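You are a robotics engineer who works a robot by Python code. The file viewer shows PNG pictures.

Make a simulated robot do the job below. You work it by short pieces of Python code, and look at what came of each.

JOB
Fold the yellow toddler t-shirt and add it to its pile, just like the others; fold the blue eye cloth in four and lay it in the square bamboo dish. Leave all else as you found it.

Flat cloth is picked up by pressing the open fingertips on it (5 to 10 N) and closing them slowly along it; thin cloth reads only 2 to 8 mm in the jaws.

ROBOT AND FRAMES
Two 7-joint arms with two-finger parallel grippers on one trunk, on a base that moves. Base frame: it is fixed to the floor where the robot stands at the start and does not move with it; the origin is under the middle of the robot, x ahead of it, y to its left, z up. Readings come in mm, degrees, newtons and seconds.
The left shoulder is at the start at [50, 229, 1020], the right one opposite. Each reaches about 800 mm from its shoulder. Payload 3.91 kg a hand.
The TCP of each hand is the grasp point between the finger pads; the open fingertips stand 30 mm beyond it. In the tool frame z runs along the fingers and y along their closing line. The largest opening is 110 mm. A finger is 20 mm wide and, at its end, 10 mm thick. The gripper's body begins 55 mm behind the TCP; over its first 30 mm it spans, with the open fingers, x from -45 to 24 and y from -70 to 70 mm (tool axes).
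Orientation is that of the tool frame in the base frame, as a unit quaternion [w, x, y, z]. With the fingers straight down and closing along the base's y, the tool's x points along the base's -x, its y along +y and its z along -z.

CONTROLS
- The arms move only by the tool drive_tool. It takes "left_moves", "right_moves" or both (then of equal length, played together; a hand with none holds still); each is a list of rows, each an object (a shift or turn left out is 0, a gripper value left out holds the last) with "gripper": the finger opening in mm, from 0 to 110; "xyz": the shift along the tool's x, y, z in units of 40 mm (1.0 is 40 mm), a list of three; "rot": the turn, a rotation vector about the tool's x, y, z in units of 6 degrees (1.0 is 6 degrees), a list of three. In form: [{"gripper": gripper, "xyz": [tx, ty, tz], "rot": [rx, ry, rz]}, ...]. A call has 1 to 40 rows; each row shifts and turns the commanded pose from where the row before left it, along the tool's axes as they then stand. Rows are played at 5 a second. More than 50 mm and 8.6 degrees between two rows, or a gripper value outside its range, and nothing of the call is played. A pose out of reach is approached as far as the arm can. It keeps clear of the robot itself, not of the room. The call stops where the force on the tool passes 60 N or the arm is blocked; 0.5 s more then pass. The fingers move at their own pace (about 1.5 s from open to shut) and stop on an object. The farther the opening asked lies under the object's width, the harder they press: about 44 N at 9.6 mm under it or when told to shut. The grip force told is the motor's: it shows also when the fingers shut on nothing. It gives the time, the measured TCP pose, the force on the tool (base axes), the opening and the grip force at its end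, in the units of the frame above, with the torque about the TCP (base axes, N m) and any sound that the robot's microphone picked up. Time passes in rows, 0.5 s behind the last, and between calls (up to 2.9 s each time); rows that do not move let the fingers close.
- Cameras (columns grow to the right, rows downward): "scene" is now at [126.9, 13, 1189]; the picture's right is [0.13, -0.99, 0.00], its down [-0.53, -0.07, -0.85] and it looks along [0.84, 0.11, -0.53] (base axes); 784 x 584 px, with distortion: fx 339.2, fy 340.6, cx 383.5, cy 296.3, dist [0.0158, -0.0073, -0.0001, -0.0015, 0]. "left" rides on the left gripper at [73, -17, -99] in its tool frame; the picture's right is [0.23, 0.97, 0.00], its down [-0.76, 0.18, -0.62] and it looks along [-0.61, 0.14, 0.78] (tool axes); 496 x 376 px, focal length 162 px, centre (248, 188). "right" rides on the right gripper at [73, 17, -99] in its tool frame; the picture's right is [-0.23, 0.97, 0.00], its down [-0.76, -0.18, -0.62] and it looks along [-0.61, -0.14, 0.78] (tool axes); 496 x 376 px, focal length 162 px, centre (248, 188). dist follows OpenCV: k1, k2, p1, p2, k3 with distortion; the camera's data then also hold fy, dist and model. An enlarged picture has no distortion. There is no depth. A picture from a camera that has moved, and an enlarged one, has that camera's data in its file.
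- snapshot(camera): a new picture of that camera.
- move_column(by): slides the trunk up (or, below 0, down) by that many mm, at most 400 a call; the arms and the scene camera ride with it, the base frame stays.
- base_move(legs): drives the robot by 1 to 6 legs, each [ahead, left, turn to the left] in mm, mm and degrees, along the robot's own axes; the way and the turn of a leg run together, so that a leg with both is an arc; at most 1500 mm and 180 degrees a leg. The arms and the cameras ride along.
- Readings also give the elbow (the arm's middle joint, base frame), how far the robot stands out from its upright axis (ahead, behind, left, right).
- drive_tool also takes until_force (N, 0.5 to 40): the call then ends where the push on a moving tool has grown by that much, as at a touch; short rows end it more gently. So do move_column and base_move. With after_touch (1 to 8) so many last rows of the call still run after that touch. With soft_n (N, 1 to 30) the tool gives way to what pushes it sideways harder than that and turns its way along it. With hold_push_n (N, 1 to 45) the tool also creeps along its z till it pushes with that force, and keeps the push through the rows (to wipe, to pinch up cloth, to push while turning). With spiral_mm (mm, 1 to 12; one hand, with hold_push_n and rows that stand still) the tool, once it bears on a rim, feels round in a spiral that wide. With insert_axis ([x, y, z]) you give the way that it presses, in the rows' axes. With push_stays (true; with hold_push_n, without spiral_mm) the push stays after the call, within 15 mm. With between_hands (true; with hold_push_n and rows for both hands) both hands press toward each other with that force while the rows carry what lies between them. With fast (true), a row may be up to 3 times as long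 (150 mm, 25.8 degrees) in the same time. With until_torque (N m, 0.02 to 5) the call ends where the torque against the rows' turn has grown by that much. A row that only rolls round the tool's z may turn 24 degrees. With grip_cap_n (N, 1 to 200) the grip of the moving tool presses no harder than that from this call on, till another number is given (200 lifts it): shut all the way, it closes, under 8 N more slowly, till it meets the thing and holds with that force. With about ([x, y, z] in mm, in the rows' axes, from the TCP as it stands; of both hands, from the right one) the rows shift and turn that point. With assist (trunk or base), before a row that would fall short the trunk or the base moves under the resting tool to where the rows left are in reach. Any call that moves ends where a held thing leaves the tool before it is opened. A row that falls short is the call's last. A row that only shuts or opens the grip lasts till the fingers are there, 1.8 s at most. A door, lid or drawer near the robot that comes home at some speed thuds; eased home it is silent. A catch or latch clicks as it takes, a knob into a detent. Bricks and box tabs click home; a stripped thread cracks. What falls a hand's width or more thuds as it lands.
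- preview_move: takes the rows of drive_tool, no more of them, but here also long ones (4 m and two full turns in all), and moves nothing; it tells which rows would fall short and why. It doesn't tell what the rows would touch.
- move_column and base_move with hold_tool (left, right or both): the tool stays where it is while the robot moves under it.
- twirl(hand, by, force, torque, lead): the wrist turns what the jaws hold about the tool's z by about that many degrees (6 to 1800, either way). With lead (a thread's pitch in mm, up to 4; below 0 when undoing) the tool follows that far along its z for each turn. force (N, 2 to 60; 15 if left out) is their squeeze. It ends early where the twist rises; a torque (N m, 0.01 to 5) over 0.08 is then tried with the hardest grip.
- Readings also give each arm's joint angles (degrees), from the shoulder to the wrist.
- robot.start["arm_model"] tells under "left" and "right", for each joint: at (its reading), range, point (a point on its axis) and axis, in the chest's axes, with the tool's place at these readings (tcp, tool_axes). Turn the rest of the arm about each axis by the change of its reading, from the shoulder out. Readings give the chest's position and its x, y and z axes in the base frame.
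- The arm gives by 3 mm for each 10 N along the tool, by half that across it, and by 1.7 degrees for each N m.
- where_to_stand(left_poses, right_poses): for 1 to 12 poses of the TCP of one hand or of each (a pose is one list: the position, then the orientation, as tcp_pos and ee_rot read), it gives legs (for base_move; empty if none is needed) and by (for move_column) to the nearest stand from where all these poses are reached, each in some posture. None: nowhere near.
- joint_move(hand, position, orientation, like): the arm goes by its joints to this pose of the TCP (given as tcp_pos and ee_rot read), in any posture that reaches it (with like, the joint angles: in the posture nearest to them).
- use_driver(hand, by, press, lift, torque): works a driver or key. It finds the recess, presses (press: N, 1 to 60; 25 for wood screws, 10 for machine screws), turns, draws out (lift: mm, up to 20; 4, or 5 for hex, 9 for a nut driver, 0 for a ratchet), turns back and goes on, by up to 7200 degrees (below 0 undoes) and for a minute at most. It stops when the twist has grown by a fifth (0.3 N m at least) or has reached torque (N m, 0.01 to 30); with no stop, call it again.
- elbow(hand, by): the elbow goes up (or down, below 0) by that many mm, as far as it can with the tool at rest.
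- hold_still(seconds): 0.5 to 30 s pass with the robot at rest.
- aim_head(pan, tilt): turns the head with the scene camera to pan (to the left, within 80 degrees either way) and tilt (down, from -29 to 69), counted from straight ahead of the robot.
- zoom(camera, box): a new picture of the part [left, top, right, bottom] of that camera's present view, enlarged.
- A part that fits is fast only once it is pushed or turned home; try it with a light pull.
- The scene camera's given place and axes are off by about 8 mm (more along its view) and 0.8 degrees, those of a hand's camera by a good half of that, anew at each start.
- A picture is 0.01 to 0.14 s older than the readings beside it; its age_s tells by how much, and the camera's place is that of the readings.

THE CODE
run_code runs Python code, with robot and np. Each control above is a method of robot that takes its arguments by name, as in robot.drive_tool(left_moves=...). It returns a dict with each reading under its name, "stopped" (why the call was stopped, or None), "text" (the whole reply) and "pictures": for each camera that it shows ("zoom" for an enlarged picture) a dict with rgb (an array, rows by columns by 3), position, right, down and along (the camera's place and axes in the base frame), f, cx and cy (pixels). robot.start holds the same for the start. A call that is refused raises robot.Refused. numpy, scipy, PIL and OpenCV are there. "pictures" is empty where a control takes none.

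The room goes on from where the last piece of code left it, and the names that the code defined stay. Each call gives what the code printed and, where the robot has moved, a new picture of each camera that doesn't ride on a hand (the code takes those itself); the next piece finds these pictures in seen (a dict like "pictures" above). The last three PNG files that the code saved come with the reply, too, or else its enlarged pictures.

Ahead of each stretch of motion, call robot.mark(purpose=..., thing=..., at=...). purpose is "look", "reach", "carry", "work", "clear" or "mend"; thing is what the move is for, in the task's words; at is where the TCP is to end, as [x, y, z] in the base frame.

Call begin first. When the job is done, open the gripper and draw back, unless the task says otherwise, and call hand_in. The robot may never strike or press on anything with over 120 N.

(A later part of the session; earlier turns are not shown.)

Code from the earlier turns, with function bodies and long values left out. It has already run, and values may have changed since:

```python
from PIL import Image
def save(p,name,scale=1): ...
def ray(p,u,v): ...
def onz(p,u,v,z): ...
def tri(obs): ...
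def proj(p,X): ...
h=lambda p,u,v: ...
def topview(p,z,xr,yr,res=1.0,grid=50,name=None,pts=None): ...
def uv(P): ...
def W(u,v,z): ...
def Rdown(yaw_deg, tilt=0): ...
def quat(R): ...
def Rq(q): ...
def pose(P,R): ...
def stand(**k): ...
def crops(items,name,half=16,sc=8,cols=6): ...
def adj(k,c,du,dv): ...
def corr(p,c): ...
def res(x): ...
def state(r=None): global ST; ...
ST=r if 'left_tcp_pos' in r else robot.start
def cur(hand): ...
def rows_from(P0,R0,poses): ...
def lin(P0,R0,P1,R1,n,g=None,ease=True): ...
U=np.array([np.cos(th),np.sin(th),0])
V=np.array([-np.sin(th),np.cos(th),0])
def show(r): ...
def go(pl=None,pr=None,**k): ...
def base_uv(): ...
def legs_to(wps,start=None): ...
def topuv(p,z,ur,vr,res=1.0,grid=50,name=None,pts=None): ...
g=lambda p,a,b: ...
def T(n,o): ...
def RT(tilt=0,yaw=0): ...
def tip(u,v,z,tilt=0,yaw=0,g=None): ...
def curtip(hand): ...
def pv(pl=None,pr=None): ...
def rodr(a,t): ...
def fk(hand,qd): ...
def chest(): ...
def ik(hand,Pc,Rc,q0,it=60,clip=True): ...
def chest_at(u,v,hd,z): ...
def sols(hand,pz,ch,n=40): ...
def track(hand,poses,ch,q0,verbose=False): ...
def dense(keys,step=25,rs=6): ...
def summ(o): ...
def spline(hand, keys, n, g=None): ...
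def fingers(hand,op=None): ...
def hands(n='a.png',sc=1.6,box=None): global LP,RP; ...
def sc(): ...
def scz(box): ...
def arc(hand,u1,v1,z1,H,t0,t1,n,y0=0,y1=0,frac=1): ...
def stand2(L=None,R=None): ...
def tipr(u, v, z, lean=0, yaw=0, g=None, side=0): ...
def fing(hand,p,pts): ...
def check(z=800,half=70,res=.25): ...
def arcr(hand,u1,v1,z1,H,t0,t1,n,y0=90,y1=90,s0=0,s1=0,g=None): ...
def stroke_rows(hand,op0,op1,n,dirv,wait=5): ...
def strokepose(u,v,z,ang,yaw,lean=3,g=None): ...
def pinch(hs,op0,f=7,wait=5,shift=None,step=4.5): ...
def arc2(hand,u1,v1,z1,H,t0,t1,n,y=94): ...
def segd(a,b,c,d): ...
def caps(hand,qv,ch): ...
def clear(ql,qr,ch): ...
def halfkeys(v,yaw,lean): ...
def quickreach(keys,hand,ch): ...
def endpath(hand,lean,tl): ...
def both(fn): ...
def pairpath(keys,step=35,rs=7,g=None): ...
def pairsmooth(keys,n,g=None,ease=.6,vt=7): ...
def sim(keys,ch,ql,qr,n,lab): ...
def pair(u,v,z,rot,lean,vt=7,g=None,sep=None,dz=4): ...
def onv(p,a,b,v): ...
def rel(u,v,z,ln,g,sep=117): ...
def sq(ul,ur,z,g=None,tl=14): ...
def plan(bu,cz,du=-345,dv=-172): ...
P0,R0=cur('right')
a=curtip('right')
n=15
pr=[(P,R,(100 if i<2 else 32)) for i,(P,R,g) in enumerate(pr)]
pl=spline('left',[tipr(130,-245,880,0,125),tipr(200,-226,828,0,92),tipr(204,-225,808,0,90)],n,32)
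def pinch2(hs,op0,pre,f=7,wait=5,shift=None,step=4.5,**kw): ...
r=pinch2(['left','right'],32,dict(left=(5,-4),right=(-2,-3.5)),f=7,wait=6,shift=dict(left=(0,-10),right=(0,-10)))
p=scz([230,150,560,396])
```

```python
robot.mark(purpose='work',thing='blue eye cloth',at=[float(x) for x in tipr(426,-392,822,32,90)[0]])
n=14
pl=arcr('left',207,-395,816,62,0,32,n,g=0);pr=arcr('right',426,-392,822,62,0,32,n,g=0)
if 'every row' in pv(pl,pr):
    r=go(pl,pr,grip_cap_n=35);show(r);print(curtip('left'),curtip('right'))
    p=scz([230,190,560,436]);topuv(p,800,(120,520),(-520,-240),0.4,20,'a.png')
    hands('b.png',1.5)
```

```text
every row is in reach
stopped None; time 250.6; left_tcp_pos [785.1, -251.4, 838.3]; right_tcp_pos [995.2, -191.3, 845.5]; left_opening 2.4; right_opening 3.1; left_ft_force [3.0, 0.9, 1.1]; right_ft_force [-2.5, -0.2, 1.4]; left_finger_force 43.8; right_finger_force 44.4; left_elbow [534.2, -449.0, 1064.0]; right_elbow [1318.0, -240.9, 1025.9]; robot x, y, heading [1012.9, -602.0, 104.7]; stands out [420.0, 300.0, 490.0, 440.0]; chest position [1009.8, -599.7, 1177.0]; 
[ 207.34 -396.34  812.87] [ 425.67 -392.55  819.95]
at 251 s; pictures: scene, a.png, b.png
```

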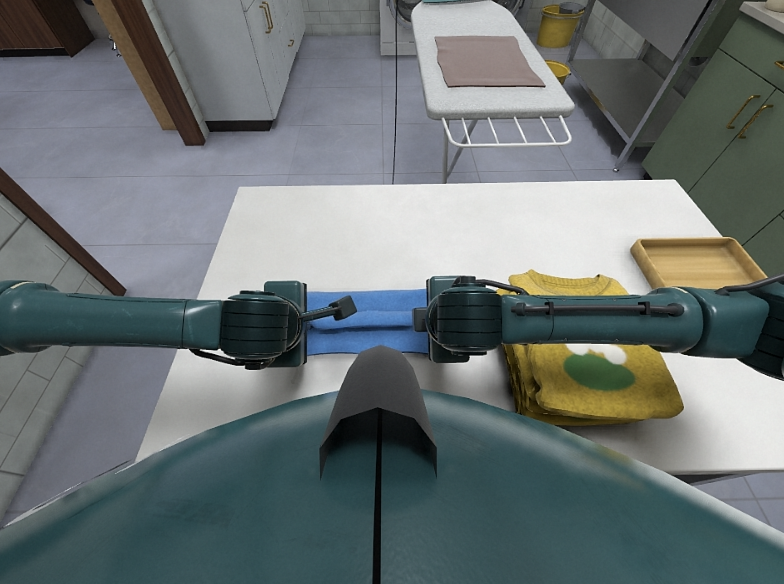

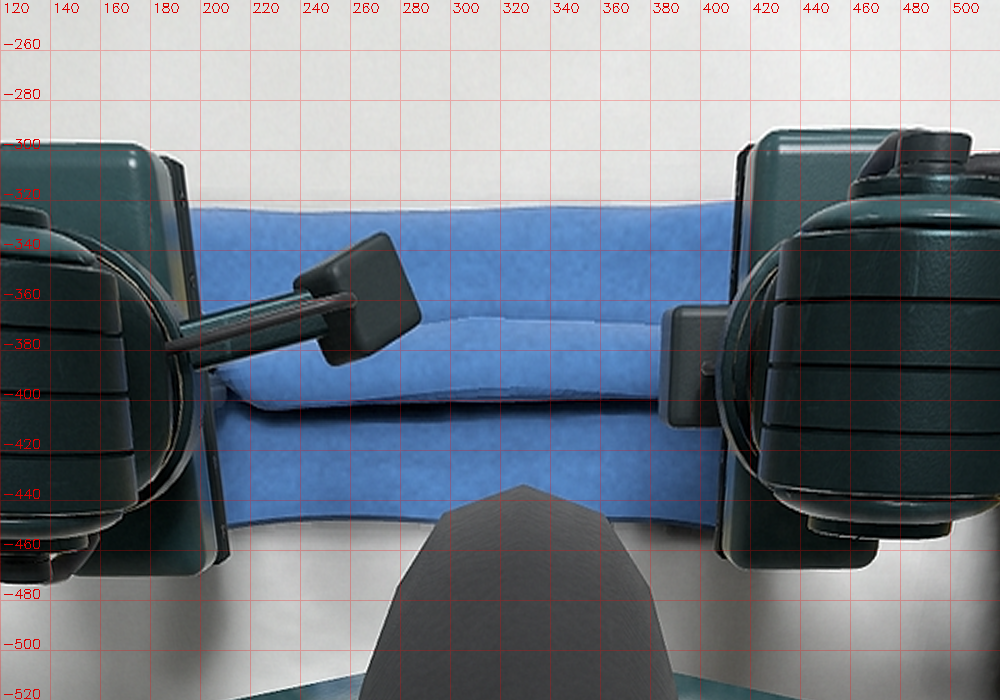

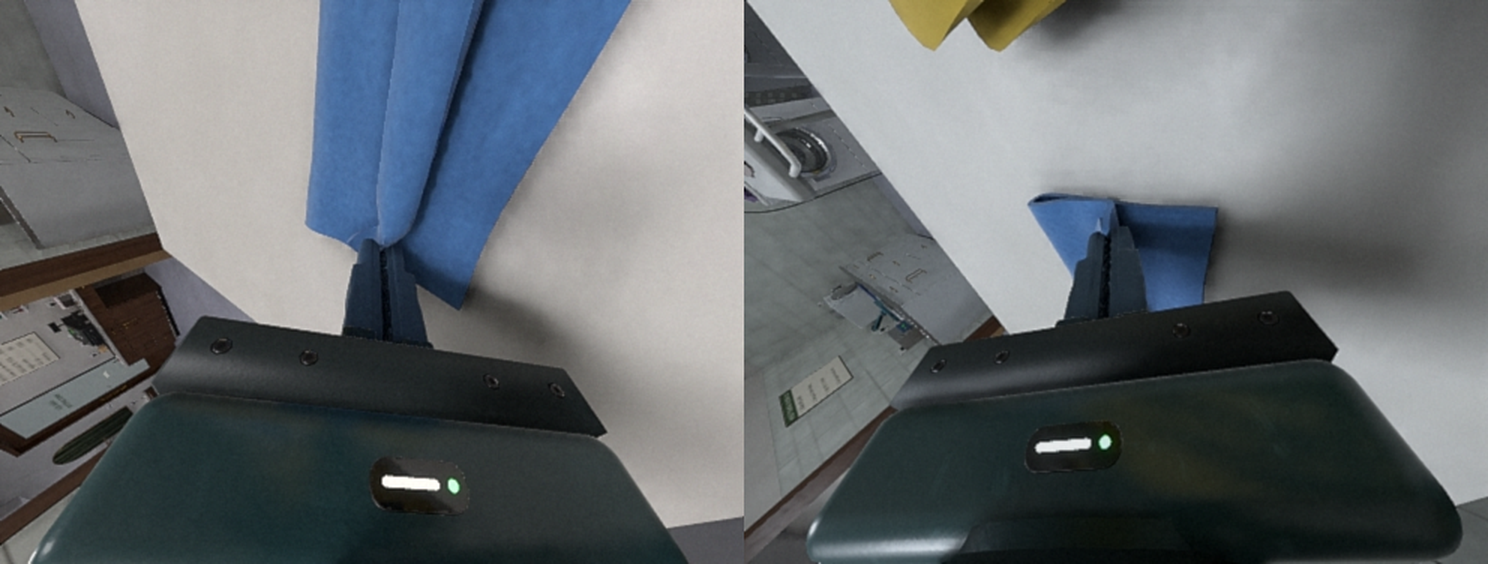

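```python
LP=corr(robot.zoom(camera='left',box=[170,60,390,227])['pictures']['zoom'],'L')
RP=corr(robot.zoom(camera='right',box=[170,105,340,234])['pictures']['zoom'],'R')
save(dict(rgb=np.hstack([LP['rgb'],RP['rgb']])),'b.png',1.5)
a=topuv(LP,798,(160,320),(-480,-300),.25,20);b=topuv(RP,803,(380,480),(-480,-300),.25,20)
Image.fromarray(np.hstack([a,b])).save('top.png')
```

```text
at 251 s; pictures: b.png, top.png
```

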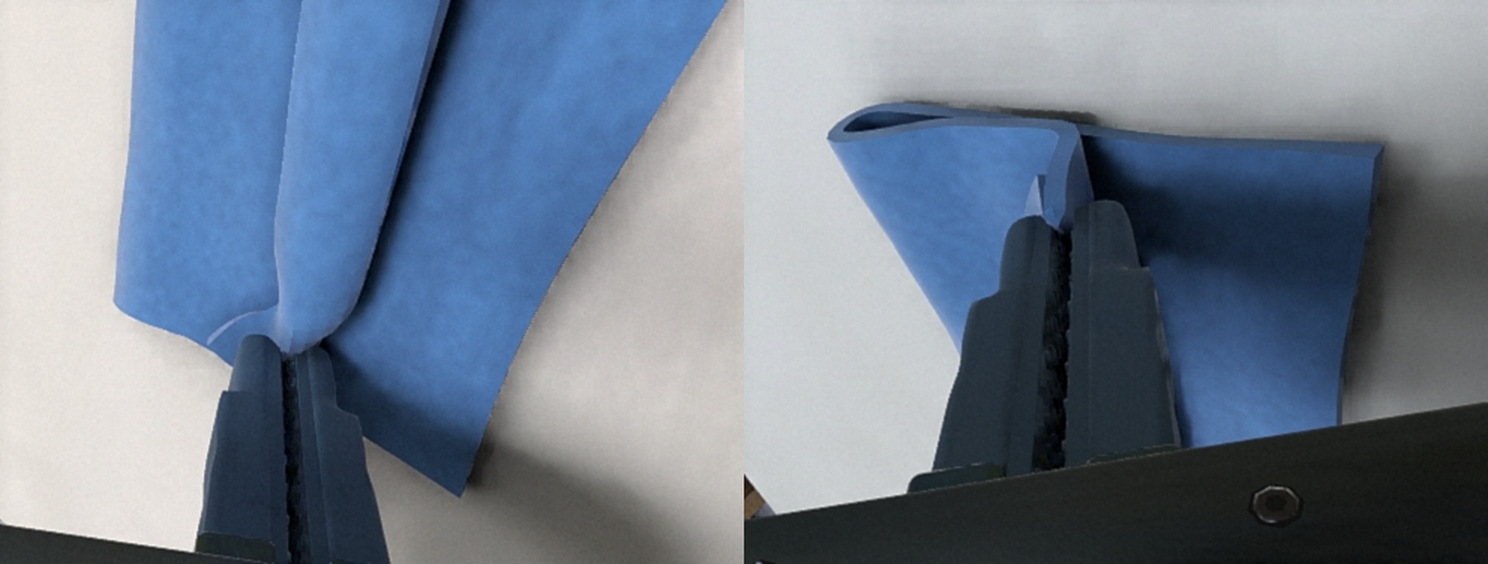

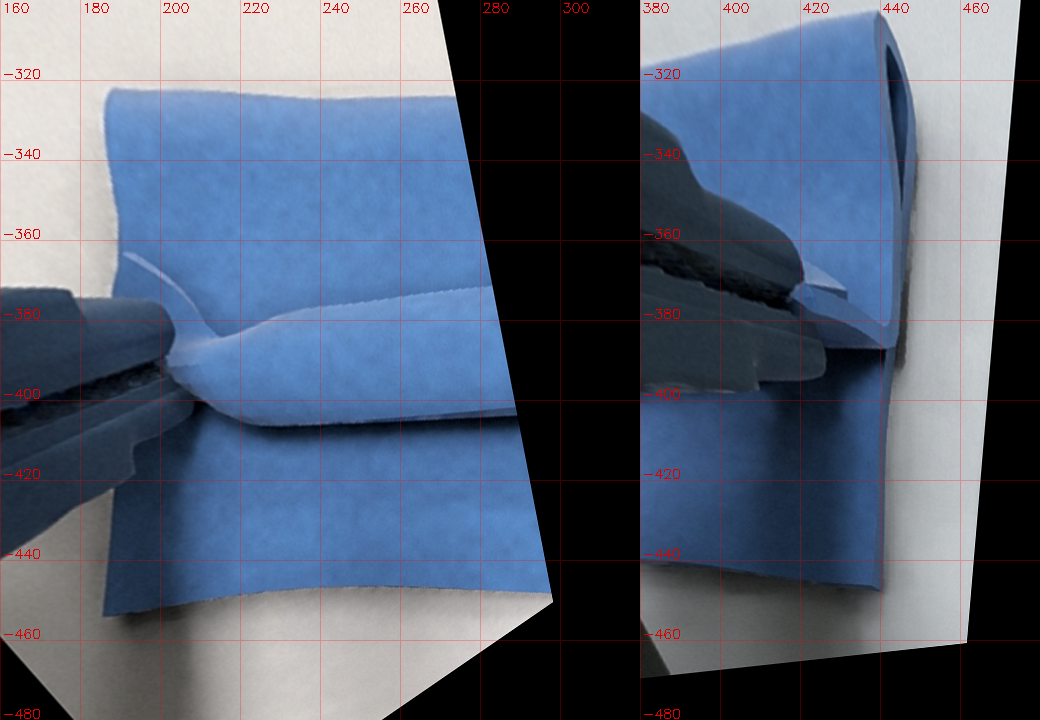

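```python
robot.mark(purpose='clear',thing='blue eye cloth',at=[float(x) for x in tipr(455,-440,875,8,90)[0]])
def rel(u,v,z,pull,du):
    K=[(0,-pull*.5,0,32,0),(0,-pull,0,32,0),(0,-pull-1,0,31,20),(0,-pull-4,0,30,20),(0,-pull-11,-1,27,20),(0,-pull-21,-2,24,20),(0,-pull-32,-2,21,20),(0,-pull-43,-1,19,20),(0,-pull-52,4,17,20),
       (du*.15,-pull-57,16,14,20),(du*.45,-pull-55,34,11,20),(du*.8,-pull-49,50,8,20),(du,-pull-44,57,6,20)]
    return [tipr(u+a,v+b,z+c,l,90,g) for a,b,c,l,g in K]
a=curtip('left');b=curtip('right')
pl=rel(a[0]+.5,a[1],a[2],3,-30);pr=rel(b[0]-.5,b[1],b[2],6,12)
if 'every row' in pv(pl,pr):
    r=go(pl,pr);show(r);print(curtip('left'),curtip('right'))
    p=scz([230,190,560,436]);topuv(p,801,(120,520),(-520,-240),0.4,20,'a.png')
    hands('b.png',1.5)
```

```text
every row is in reach
stopped None; time 253.7; left_tcp_pos [764.3, -291.8, 898.2]; right_tcp_pos [1016.4, -224.2, 906.0]; left_opening 20.4; right_opening 20.1; left_ft_force [-0.2, -0.1, -0.1]; right_ft_force [0.2, 0.6, 0.3]; left_finger_force 0.0; right_finger_force 0.0; left_elbow [510.0, -459.9, 1111.0]; right_elbow [1318.1, -224.9, 1056.1]; robot x, y, heading [1012.9, -602.0, 104.7]; stands out [410.0, 300.0, 510.0, 450.0]; chest position [1009.8, -599.5, 1175.6]; 
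[ 176.59 -442.78  868.37] [ 437.9  -442.35  876.17]
at 254 s; pictures: scene, a.png, b.png
```

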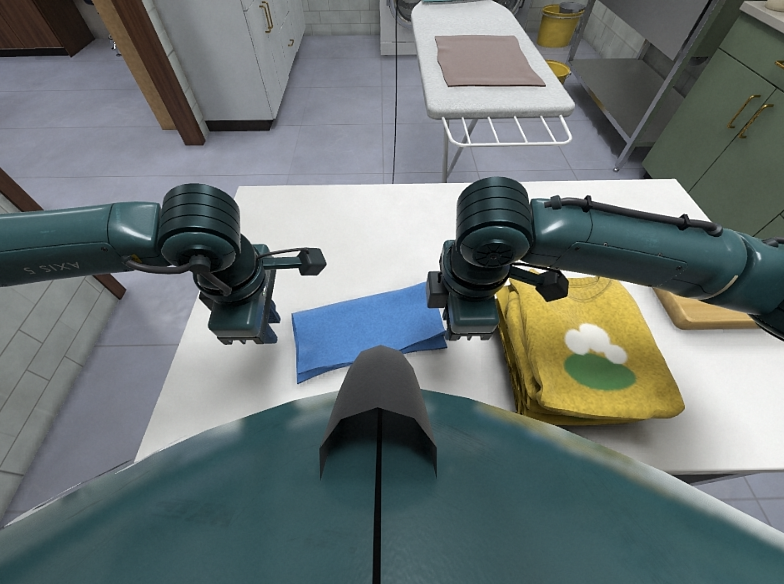

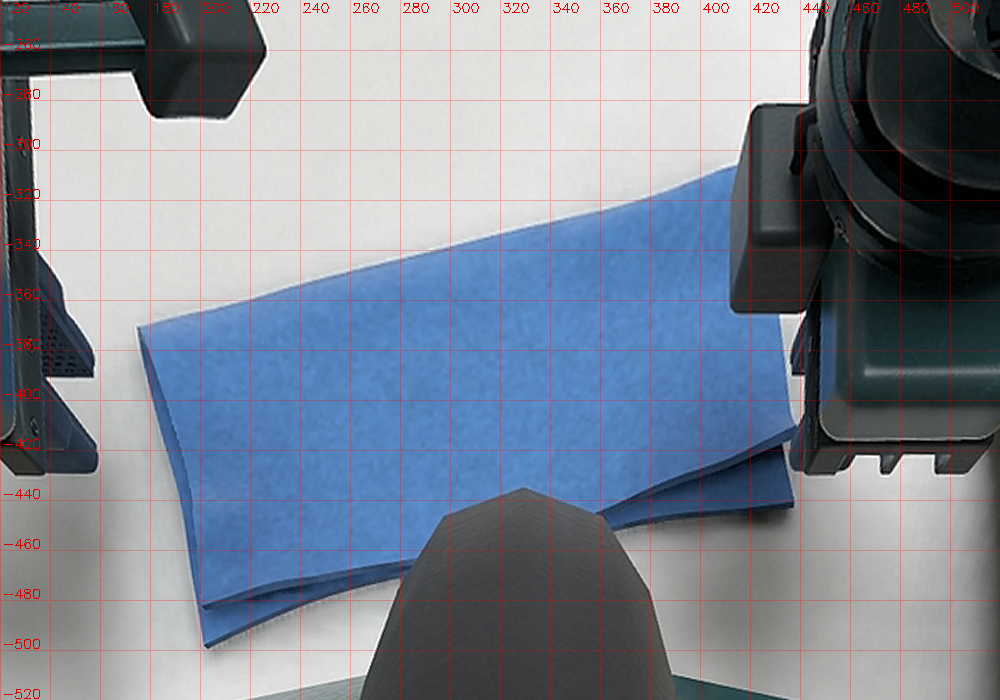

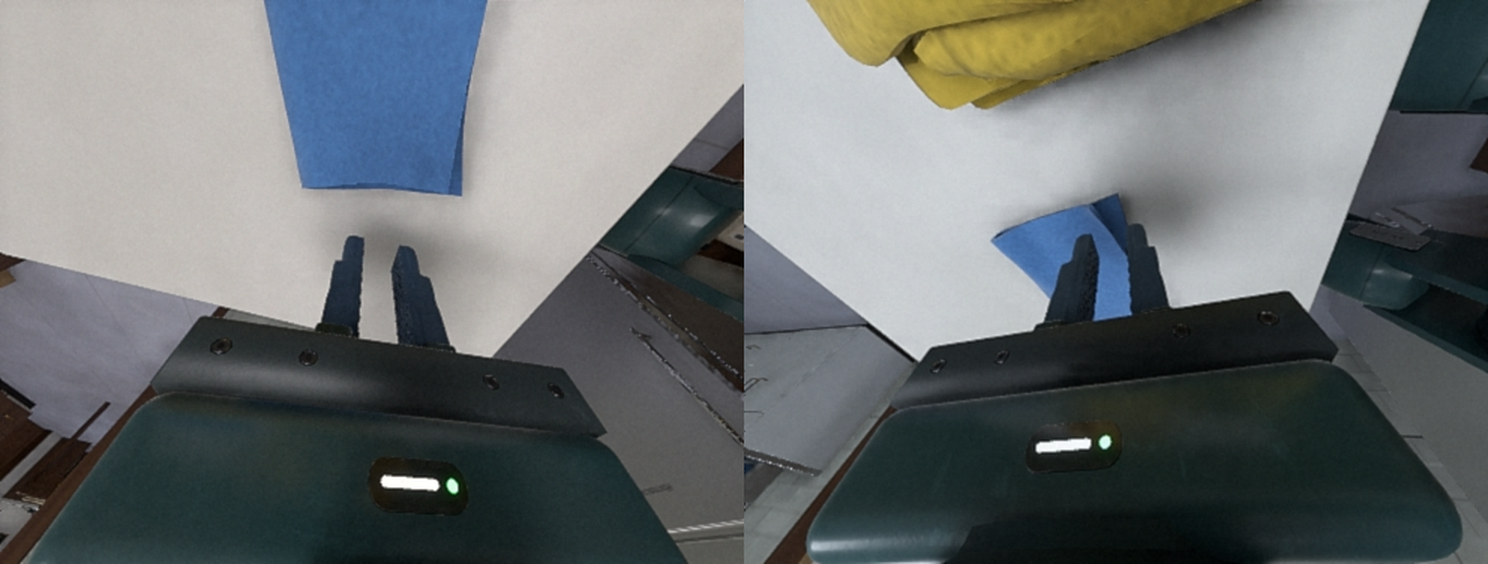

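```python
LP=corr(robot.zoom(camera='left',box=[160,10,360,162])['pictures']['zoom'],'L')
RP=corr(robot.zoom(camera='right',box=[150,105,290,211])['pictures']['zoom'],'R')
save(dict(rgb=np.hstack([LP['rgb'],RP['rgb']])),'b.png',1.5)
SP=scz([280,260,470,402]);save(SP,'a.png',1.5)
a=topuv(LP,798,(160,340),(-520,-280),.3,20);b=topuv(RP,804,(340,480),(-520,-280),.3,20)
Image.fromarray(np.hstack([a,b])).save('top.png')
print(SP['rgb'].shape,LP['rgb'].shape)
```

```text
(585, 784, 3) (376, 496, 3)
at 254 s; pictures: b.png, a.png, top.png
```

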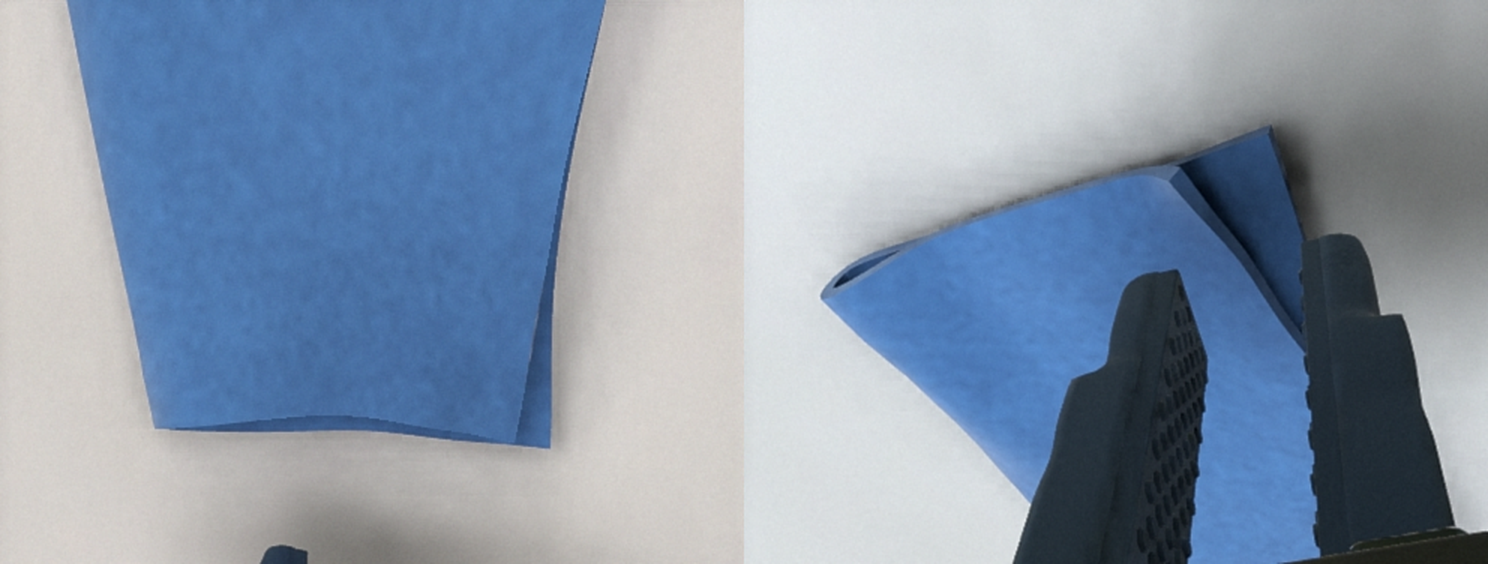

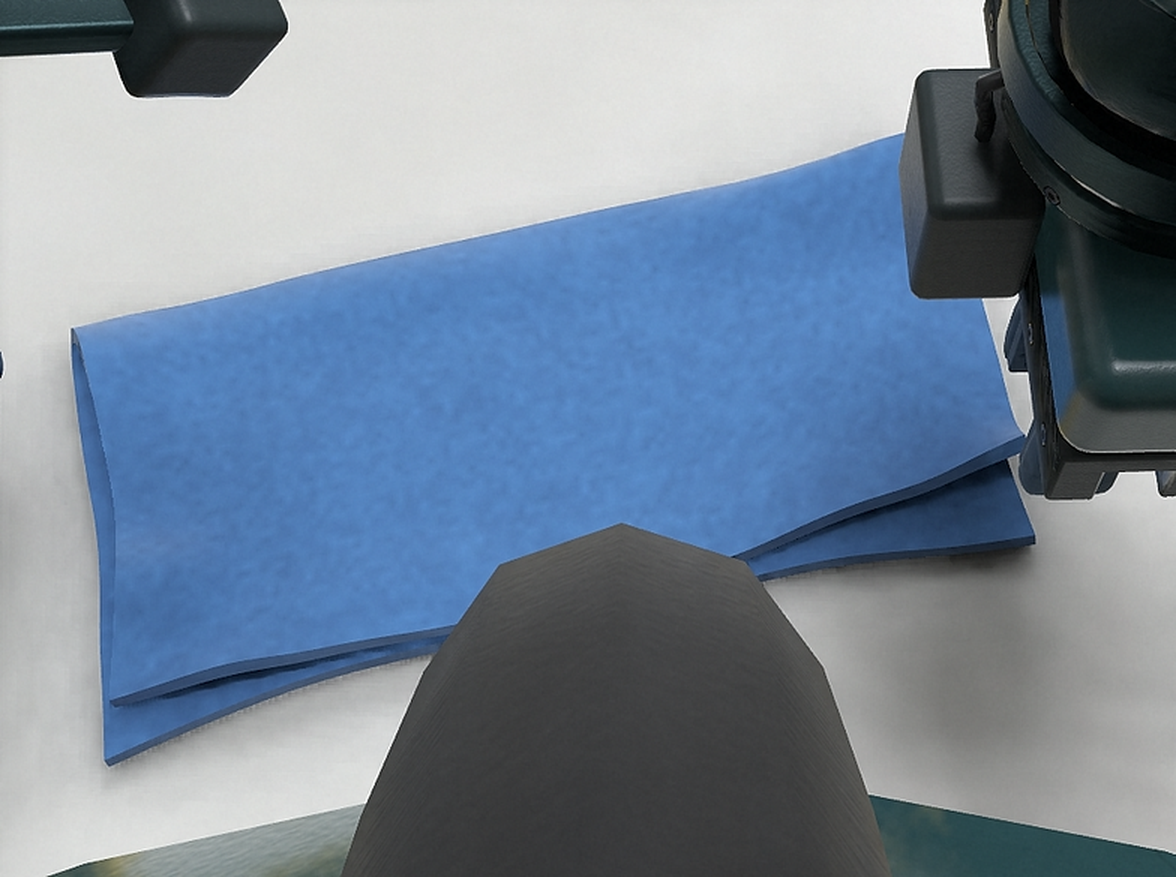

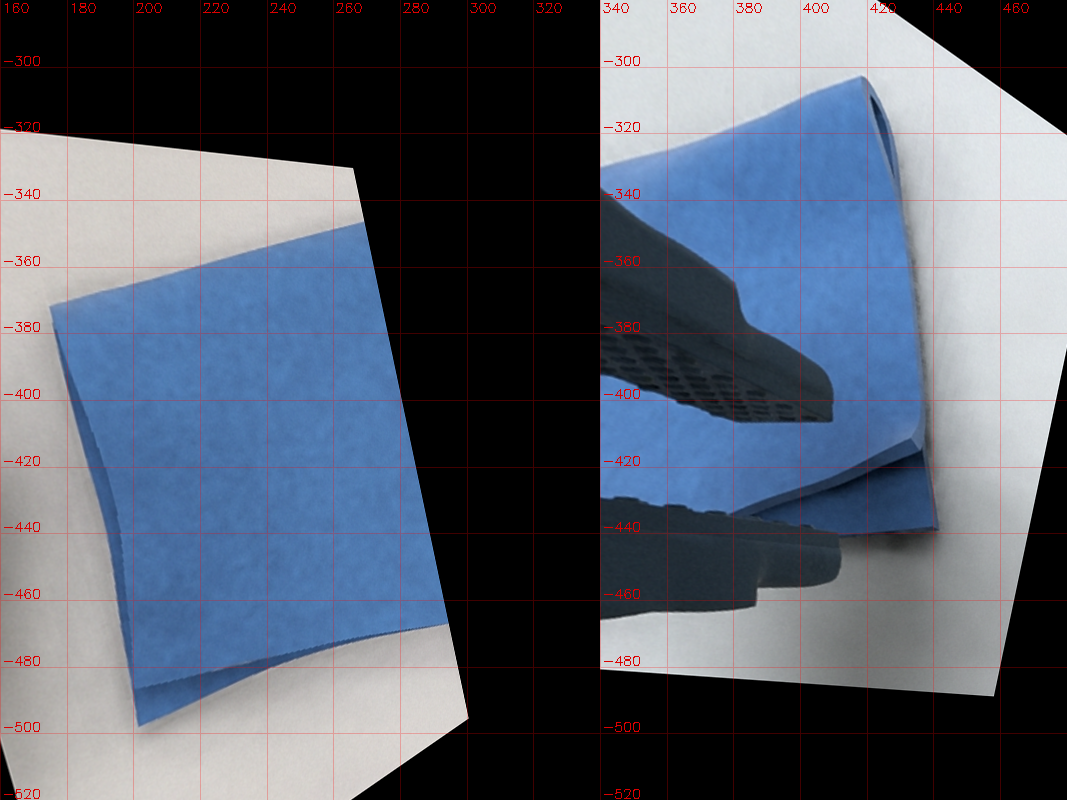

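```python
ch=(np.array(ST['chest position']),np.array(ST['chest axes']).T)
qL=np.array(ST['left_joint angles']);qR=np.array(ST['right_joint angles'])
def sp(u,v,z,lean=0,yaw=14,g=None,ang=14): return strokepose(u,v,z,ang,yaw,lean,g)[0]
n=16
pr=spline('right',[tipr(462,-428,928,3,80),tipr(545,-385,958,0,62),tipr(615,-360,960,0,50)],n,33)
oR=track('right',pr,ch,qR);print('R',summ(oR))
for yw in (14,194):
    pl=spline('left',[tipr(280,-415,865,3,90+(yw-90)*.55),tipr(400,-384,832,0,90+(yw-90)*.97),tipr(409,-382,810,0,yw)],n,34)
    oL=track('left',pl,ch,qL);print(yw,summ(oL),np.round([clear(a[3],b[3],ch) for a,b in zip(oL,oR)]).min(0))
    f2=dense([pl[-1],sp(320,-404,870,17,yw),sp(228,-427,818,35,yw),sp(180,-440,822,25,yw),sp(120,-450,880,5,yw)])
    o=track('left',f2,ch,oL[-1][3]);print('   fold',summ(o))
    pv(pl,pr)
```

```text
R err 0.001 margin 21 j6 at 0/16 elbowz>=1085
14 err 0.001 margin 18 j4 at 0/16 elbowz>=1108 [ 84. 151.]
   fold err 0.000 margin 17 j4 at 16/17 elbowz>=1100
every row is in reach
194 err 0.001 margin 18 j4 at 0/16 elbowz>=1100 [ 88. 151.]
   fold err 0.000 margin 17 j4 at 16/17 elbowz>=1096
every row is in reach
at 254 s; pictures: scene
```

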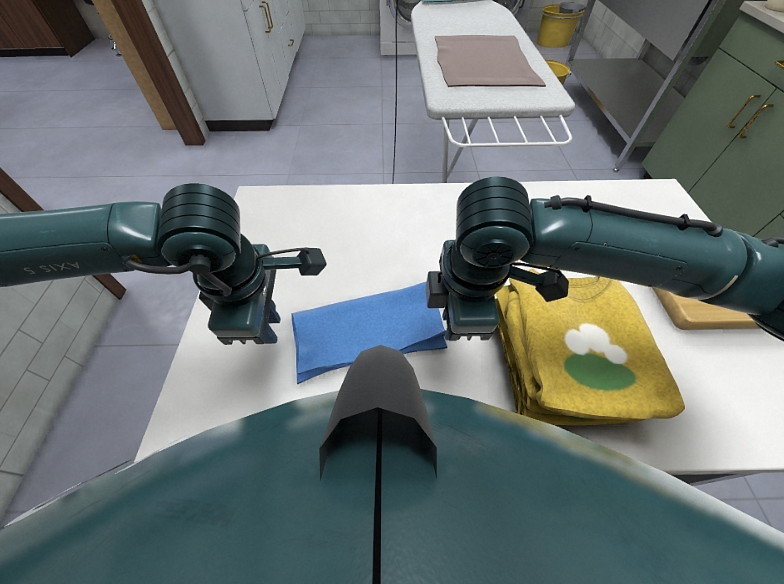

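```python
robot.mark(purpose='reach',thing='blue eye cloth',at=[float(x) for x in tipr(409,-382,811,0,14)[0]])
yw=14;n=15
pr=spline('right',[tipr(462,-428,928,3,80),tipr(545,-385,958,0,62),tipr(615,-360,960,0,50)],n,33)
pl=spline('left',[tipr(280,-415,865,3,90+(yw-90)*.55),tipr(400,-384,832,0,90+(yw-90)*.97),tipr(409,-382,811,0,yw)],n,34)
if 'every row' in pv(pl,pr):
    r=go(pl,pr);show(r);print(curtip('left'),curtip('right'))
    LP=corr(robot.snapshot(camera='left')['pictures']['left'],'L')
    LZ=corr(robot.zoom(camera='left',box=[118,30,378,227])['pictures']['zoom'],'L')
    topuv(LZ,801,(340,480),(-470,-290),.22,20,'top.png',pts=[uv(f) for f in fingers('left')]);save(LP,'b.png',2)
```

```text
every row is in reach
stopped None; time 257.2; left_tcp_pos [972.3, -169.7, 841.5]; right_tcp_pos [1165.9, -96.9, 989.7]; left_opening 34.3; right_opening 33.0; left_ft_force [0.1, -0.2, 0.1]; right_ft_force [-0.2, 0.6, 0.1]; left_finger_force 0.0; right_finger_force 0.0; left_elbow [717.1, -316.9, 1087.0]; right_elbow [1413.2, -258.0, 1122.1]; robot x, y, heading [1012.8, -602.0, 104.7]; stands out [510.0, 300.0, 300.0, 540.0]; chest position [1009.8, -599.5, 1176.5]; 
[ 409.1  -381.64  811.5 ] [ 614.93 -360.92  959.7 ]
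at 257 s; pictures: scene, top.png, b.png
```

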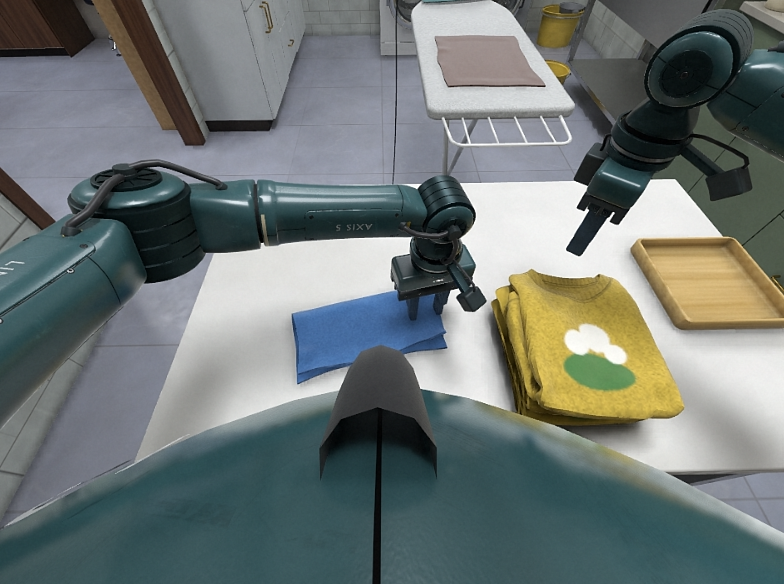

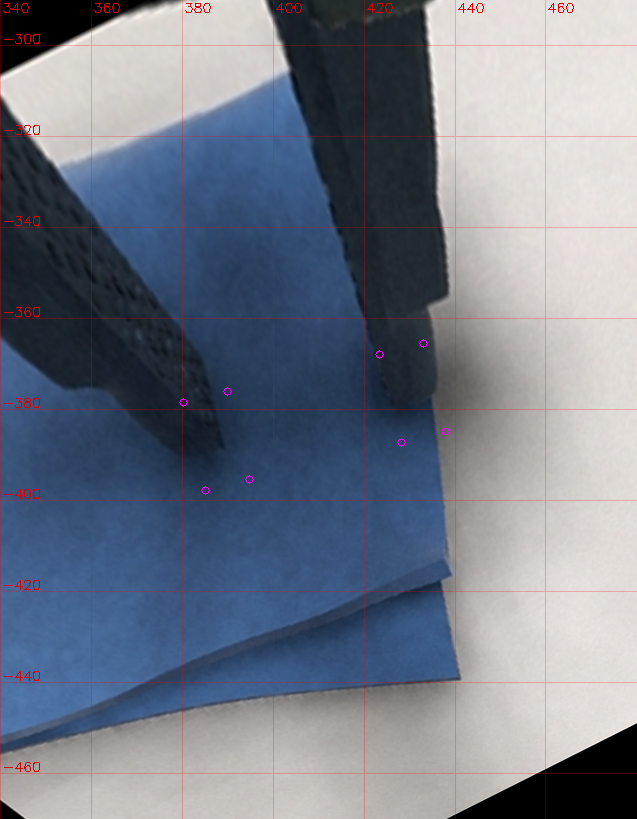

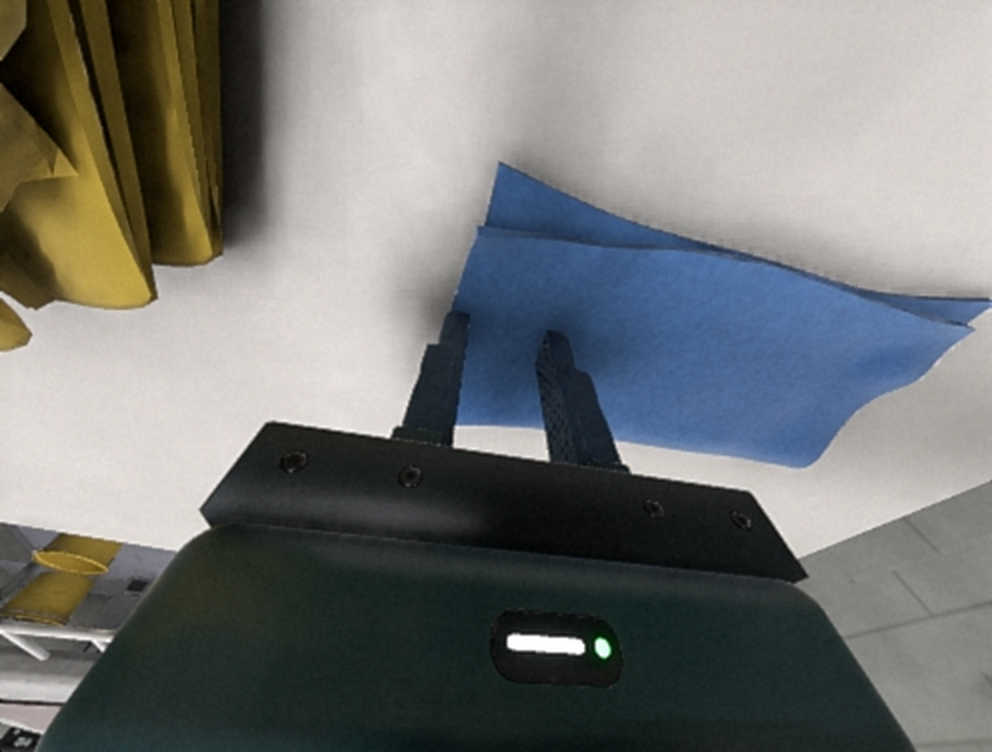

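```python
d14=np.array([np.cos(np.radians(14)),np.sin(np.radians(14))])
robot.mark(purpose='work',thing='blue eye cloth',at=[float(x) for x in tipr(401,-384,800,0,14)[0]])
r=pinch2(['left'],34,dict(left=tuple(2*d14)),f=8,wait=6,shift=dict(left=tuple(-10*d14)))
p=scz([250,230,500,416]);topuv(p,801,(140,500),(-520,-260),0.36,20,'a.png')
LZ=corr(robot.zoom(camera='left',box=[168,60,368,212])['pictures']['zoom'],'L');save(LZ,'b.png',2)
RZ=corr(robot.snapshot(camera='right')['pictures']['right'],'R');save(RZ,'c.png',2)
```

```text
stopped None; time 260.4; left_tcp_pos [966.5, -173.1, 833.4]; right_tcp_pos [1166.0, -97.3, 990.0]; left_opening 3.7; right_opening 33.0; left_ft_force [0.8, 0.0, 8.2]; right_ft_force [-0.4, 0.7, 0.1]; left_finger_force 43.4; right_finger_force 0.2; left_elbow [710.1, -319.0, 1082.8]; right_elbow [1413.8, -257.9, 1122.1]; robot x, y, heading [1012.9, -602.0, 104.7]; stands out [510.0, 300.0, 300.0, 540.0]; chest position [1009.9, -599.9, 1176.4]; 
[ 402.74 -383.39  803.4 ] [ 614.95 -361.28  960.  ]
at 260 s; pictures: scene, a.png, b.png, c.png
```

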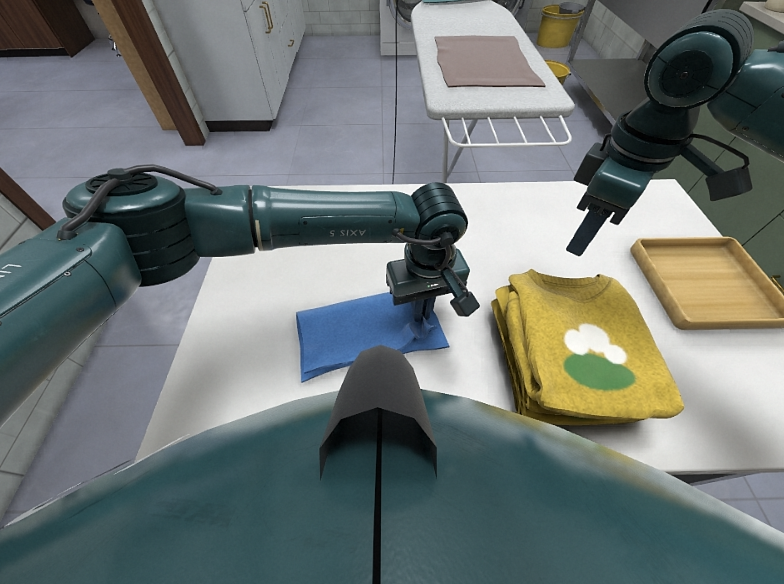

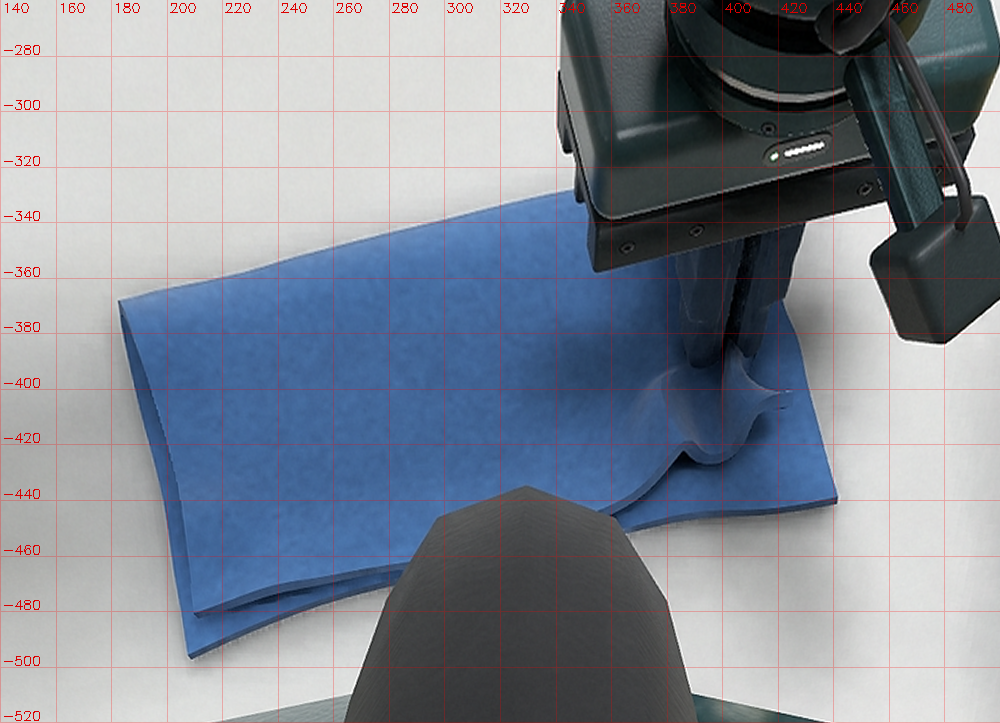

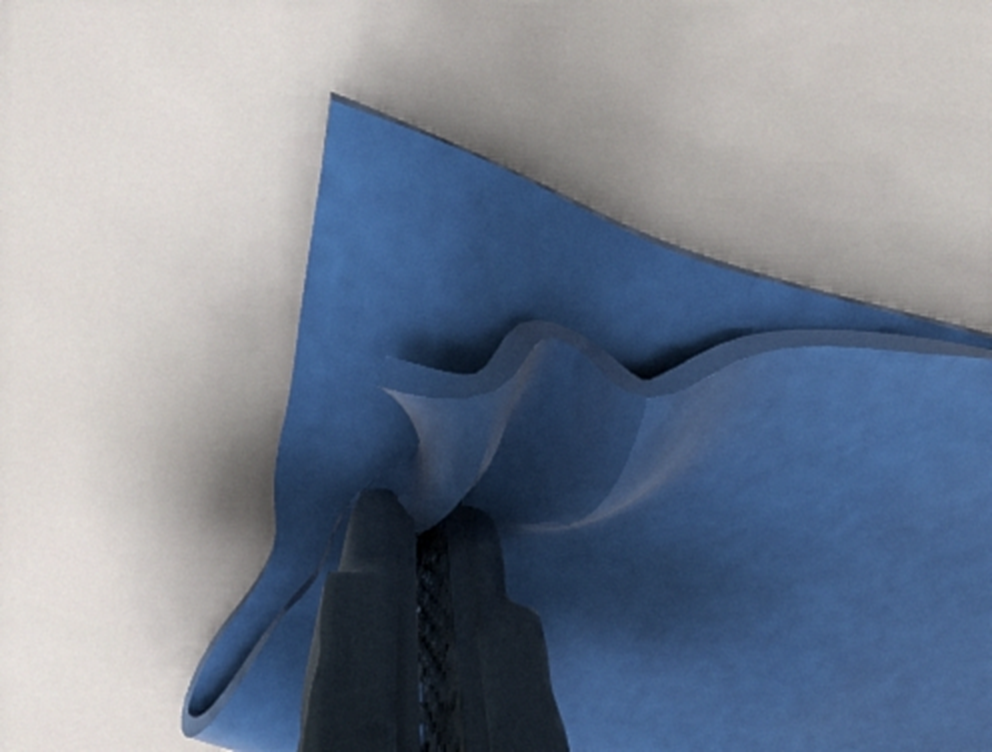

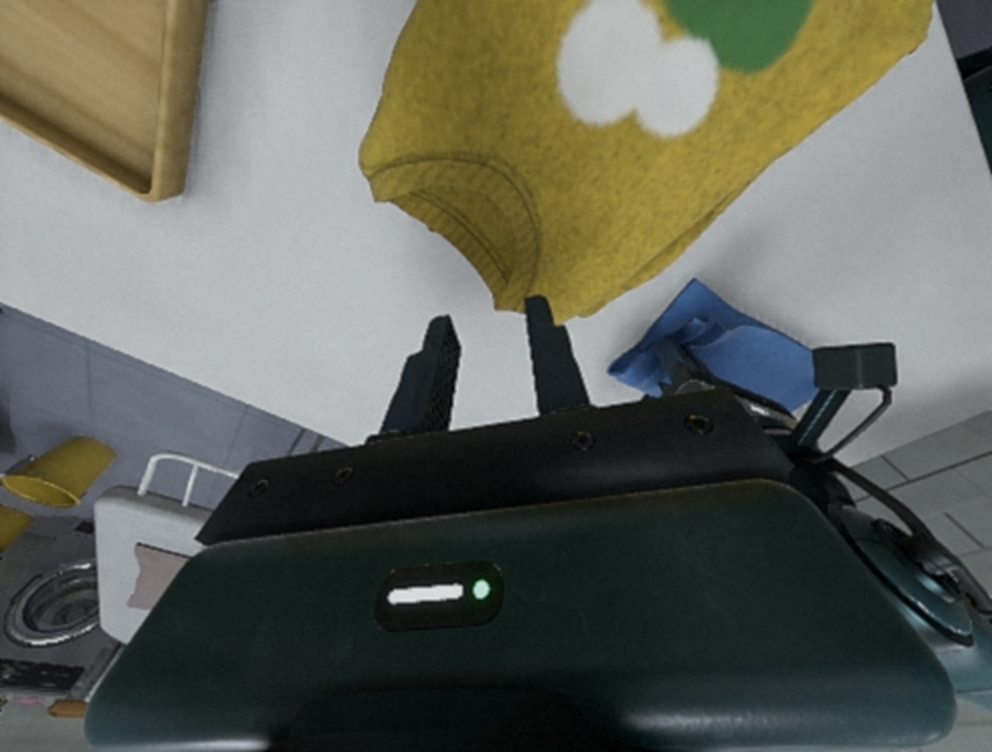

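```python
dv14=U*d14[0]+V*d14[1]
robot.mark(purpose='mend',thing='blue eye cloth',at=[float(x) for x in tipr(423,-378,803,0,14)[0]])
rows=stroke_rows('left',4,46,8,dv14,wait=1)
r=robot.drive_tool(left_moves=rows,hold_push_n=6);show(r);print(curtip('left'),r['left_moment'])
p=scz([250,230,500,416]);topuv(p,801,(140,500),(-520,-260),0.36,20,'a.png')
LZ=corr(robot.zoom(camera='left',box=[168,60,368,212])['pictures']['zoom'],'L');save(LZ,'b.png',2)
topuv(LZ,802,(370,470),(-450,-310),.18,10,'top.png',pts=[uv(f) for f in fingers('left')])
```

```text
stopped None; time 262.7; left_tcp_pos [983.3, -163.8, 832.2]; right_tcp_pos [1165.8, -97.2, 990.0]; left_opening 46.2; right_opening 33.0; left_ft_force [-1.7, -0.2, 4.9]; right_ft_force [-0.4, 0.7, 0.2]; left_finger_force 0.3; right_finger_force 0.1; left_elbow [732.0, -315.8, 1083.1]; right_elbow [1412.9, -258.1, 1122.1]; robot x, y, heading [1012.8, -602.0, 104.7]; stands out [510.0, 300.0, 300.0, 540.0]; chest position [1009.7, -599.8, 1176.4]; 
[ 421.25 -378.68  802.2 ] [-0.09, 0.09, 0.0]
at 263 s; pictures: scene, a.png, b.png, top.png
```

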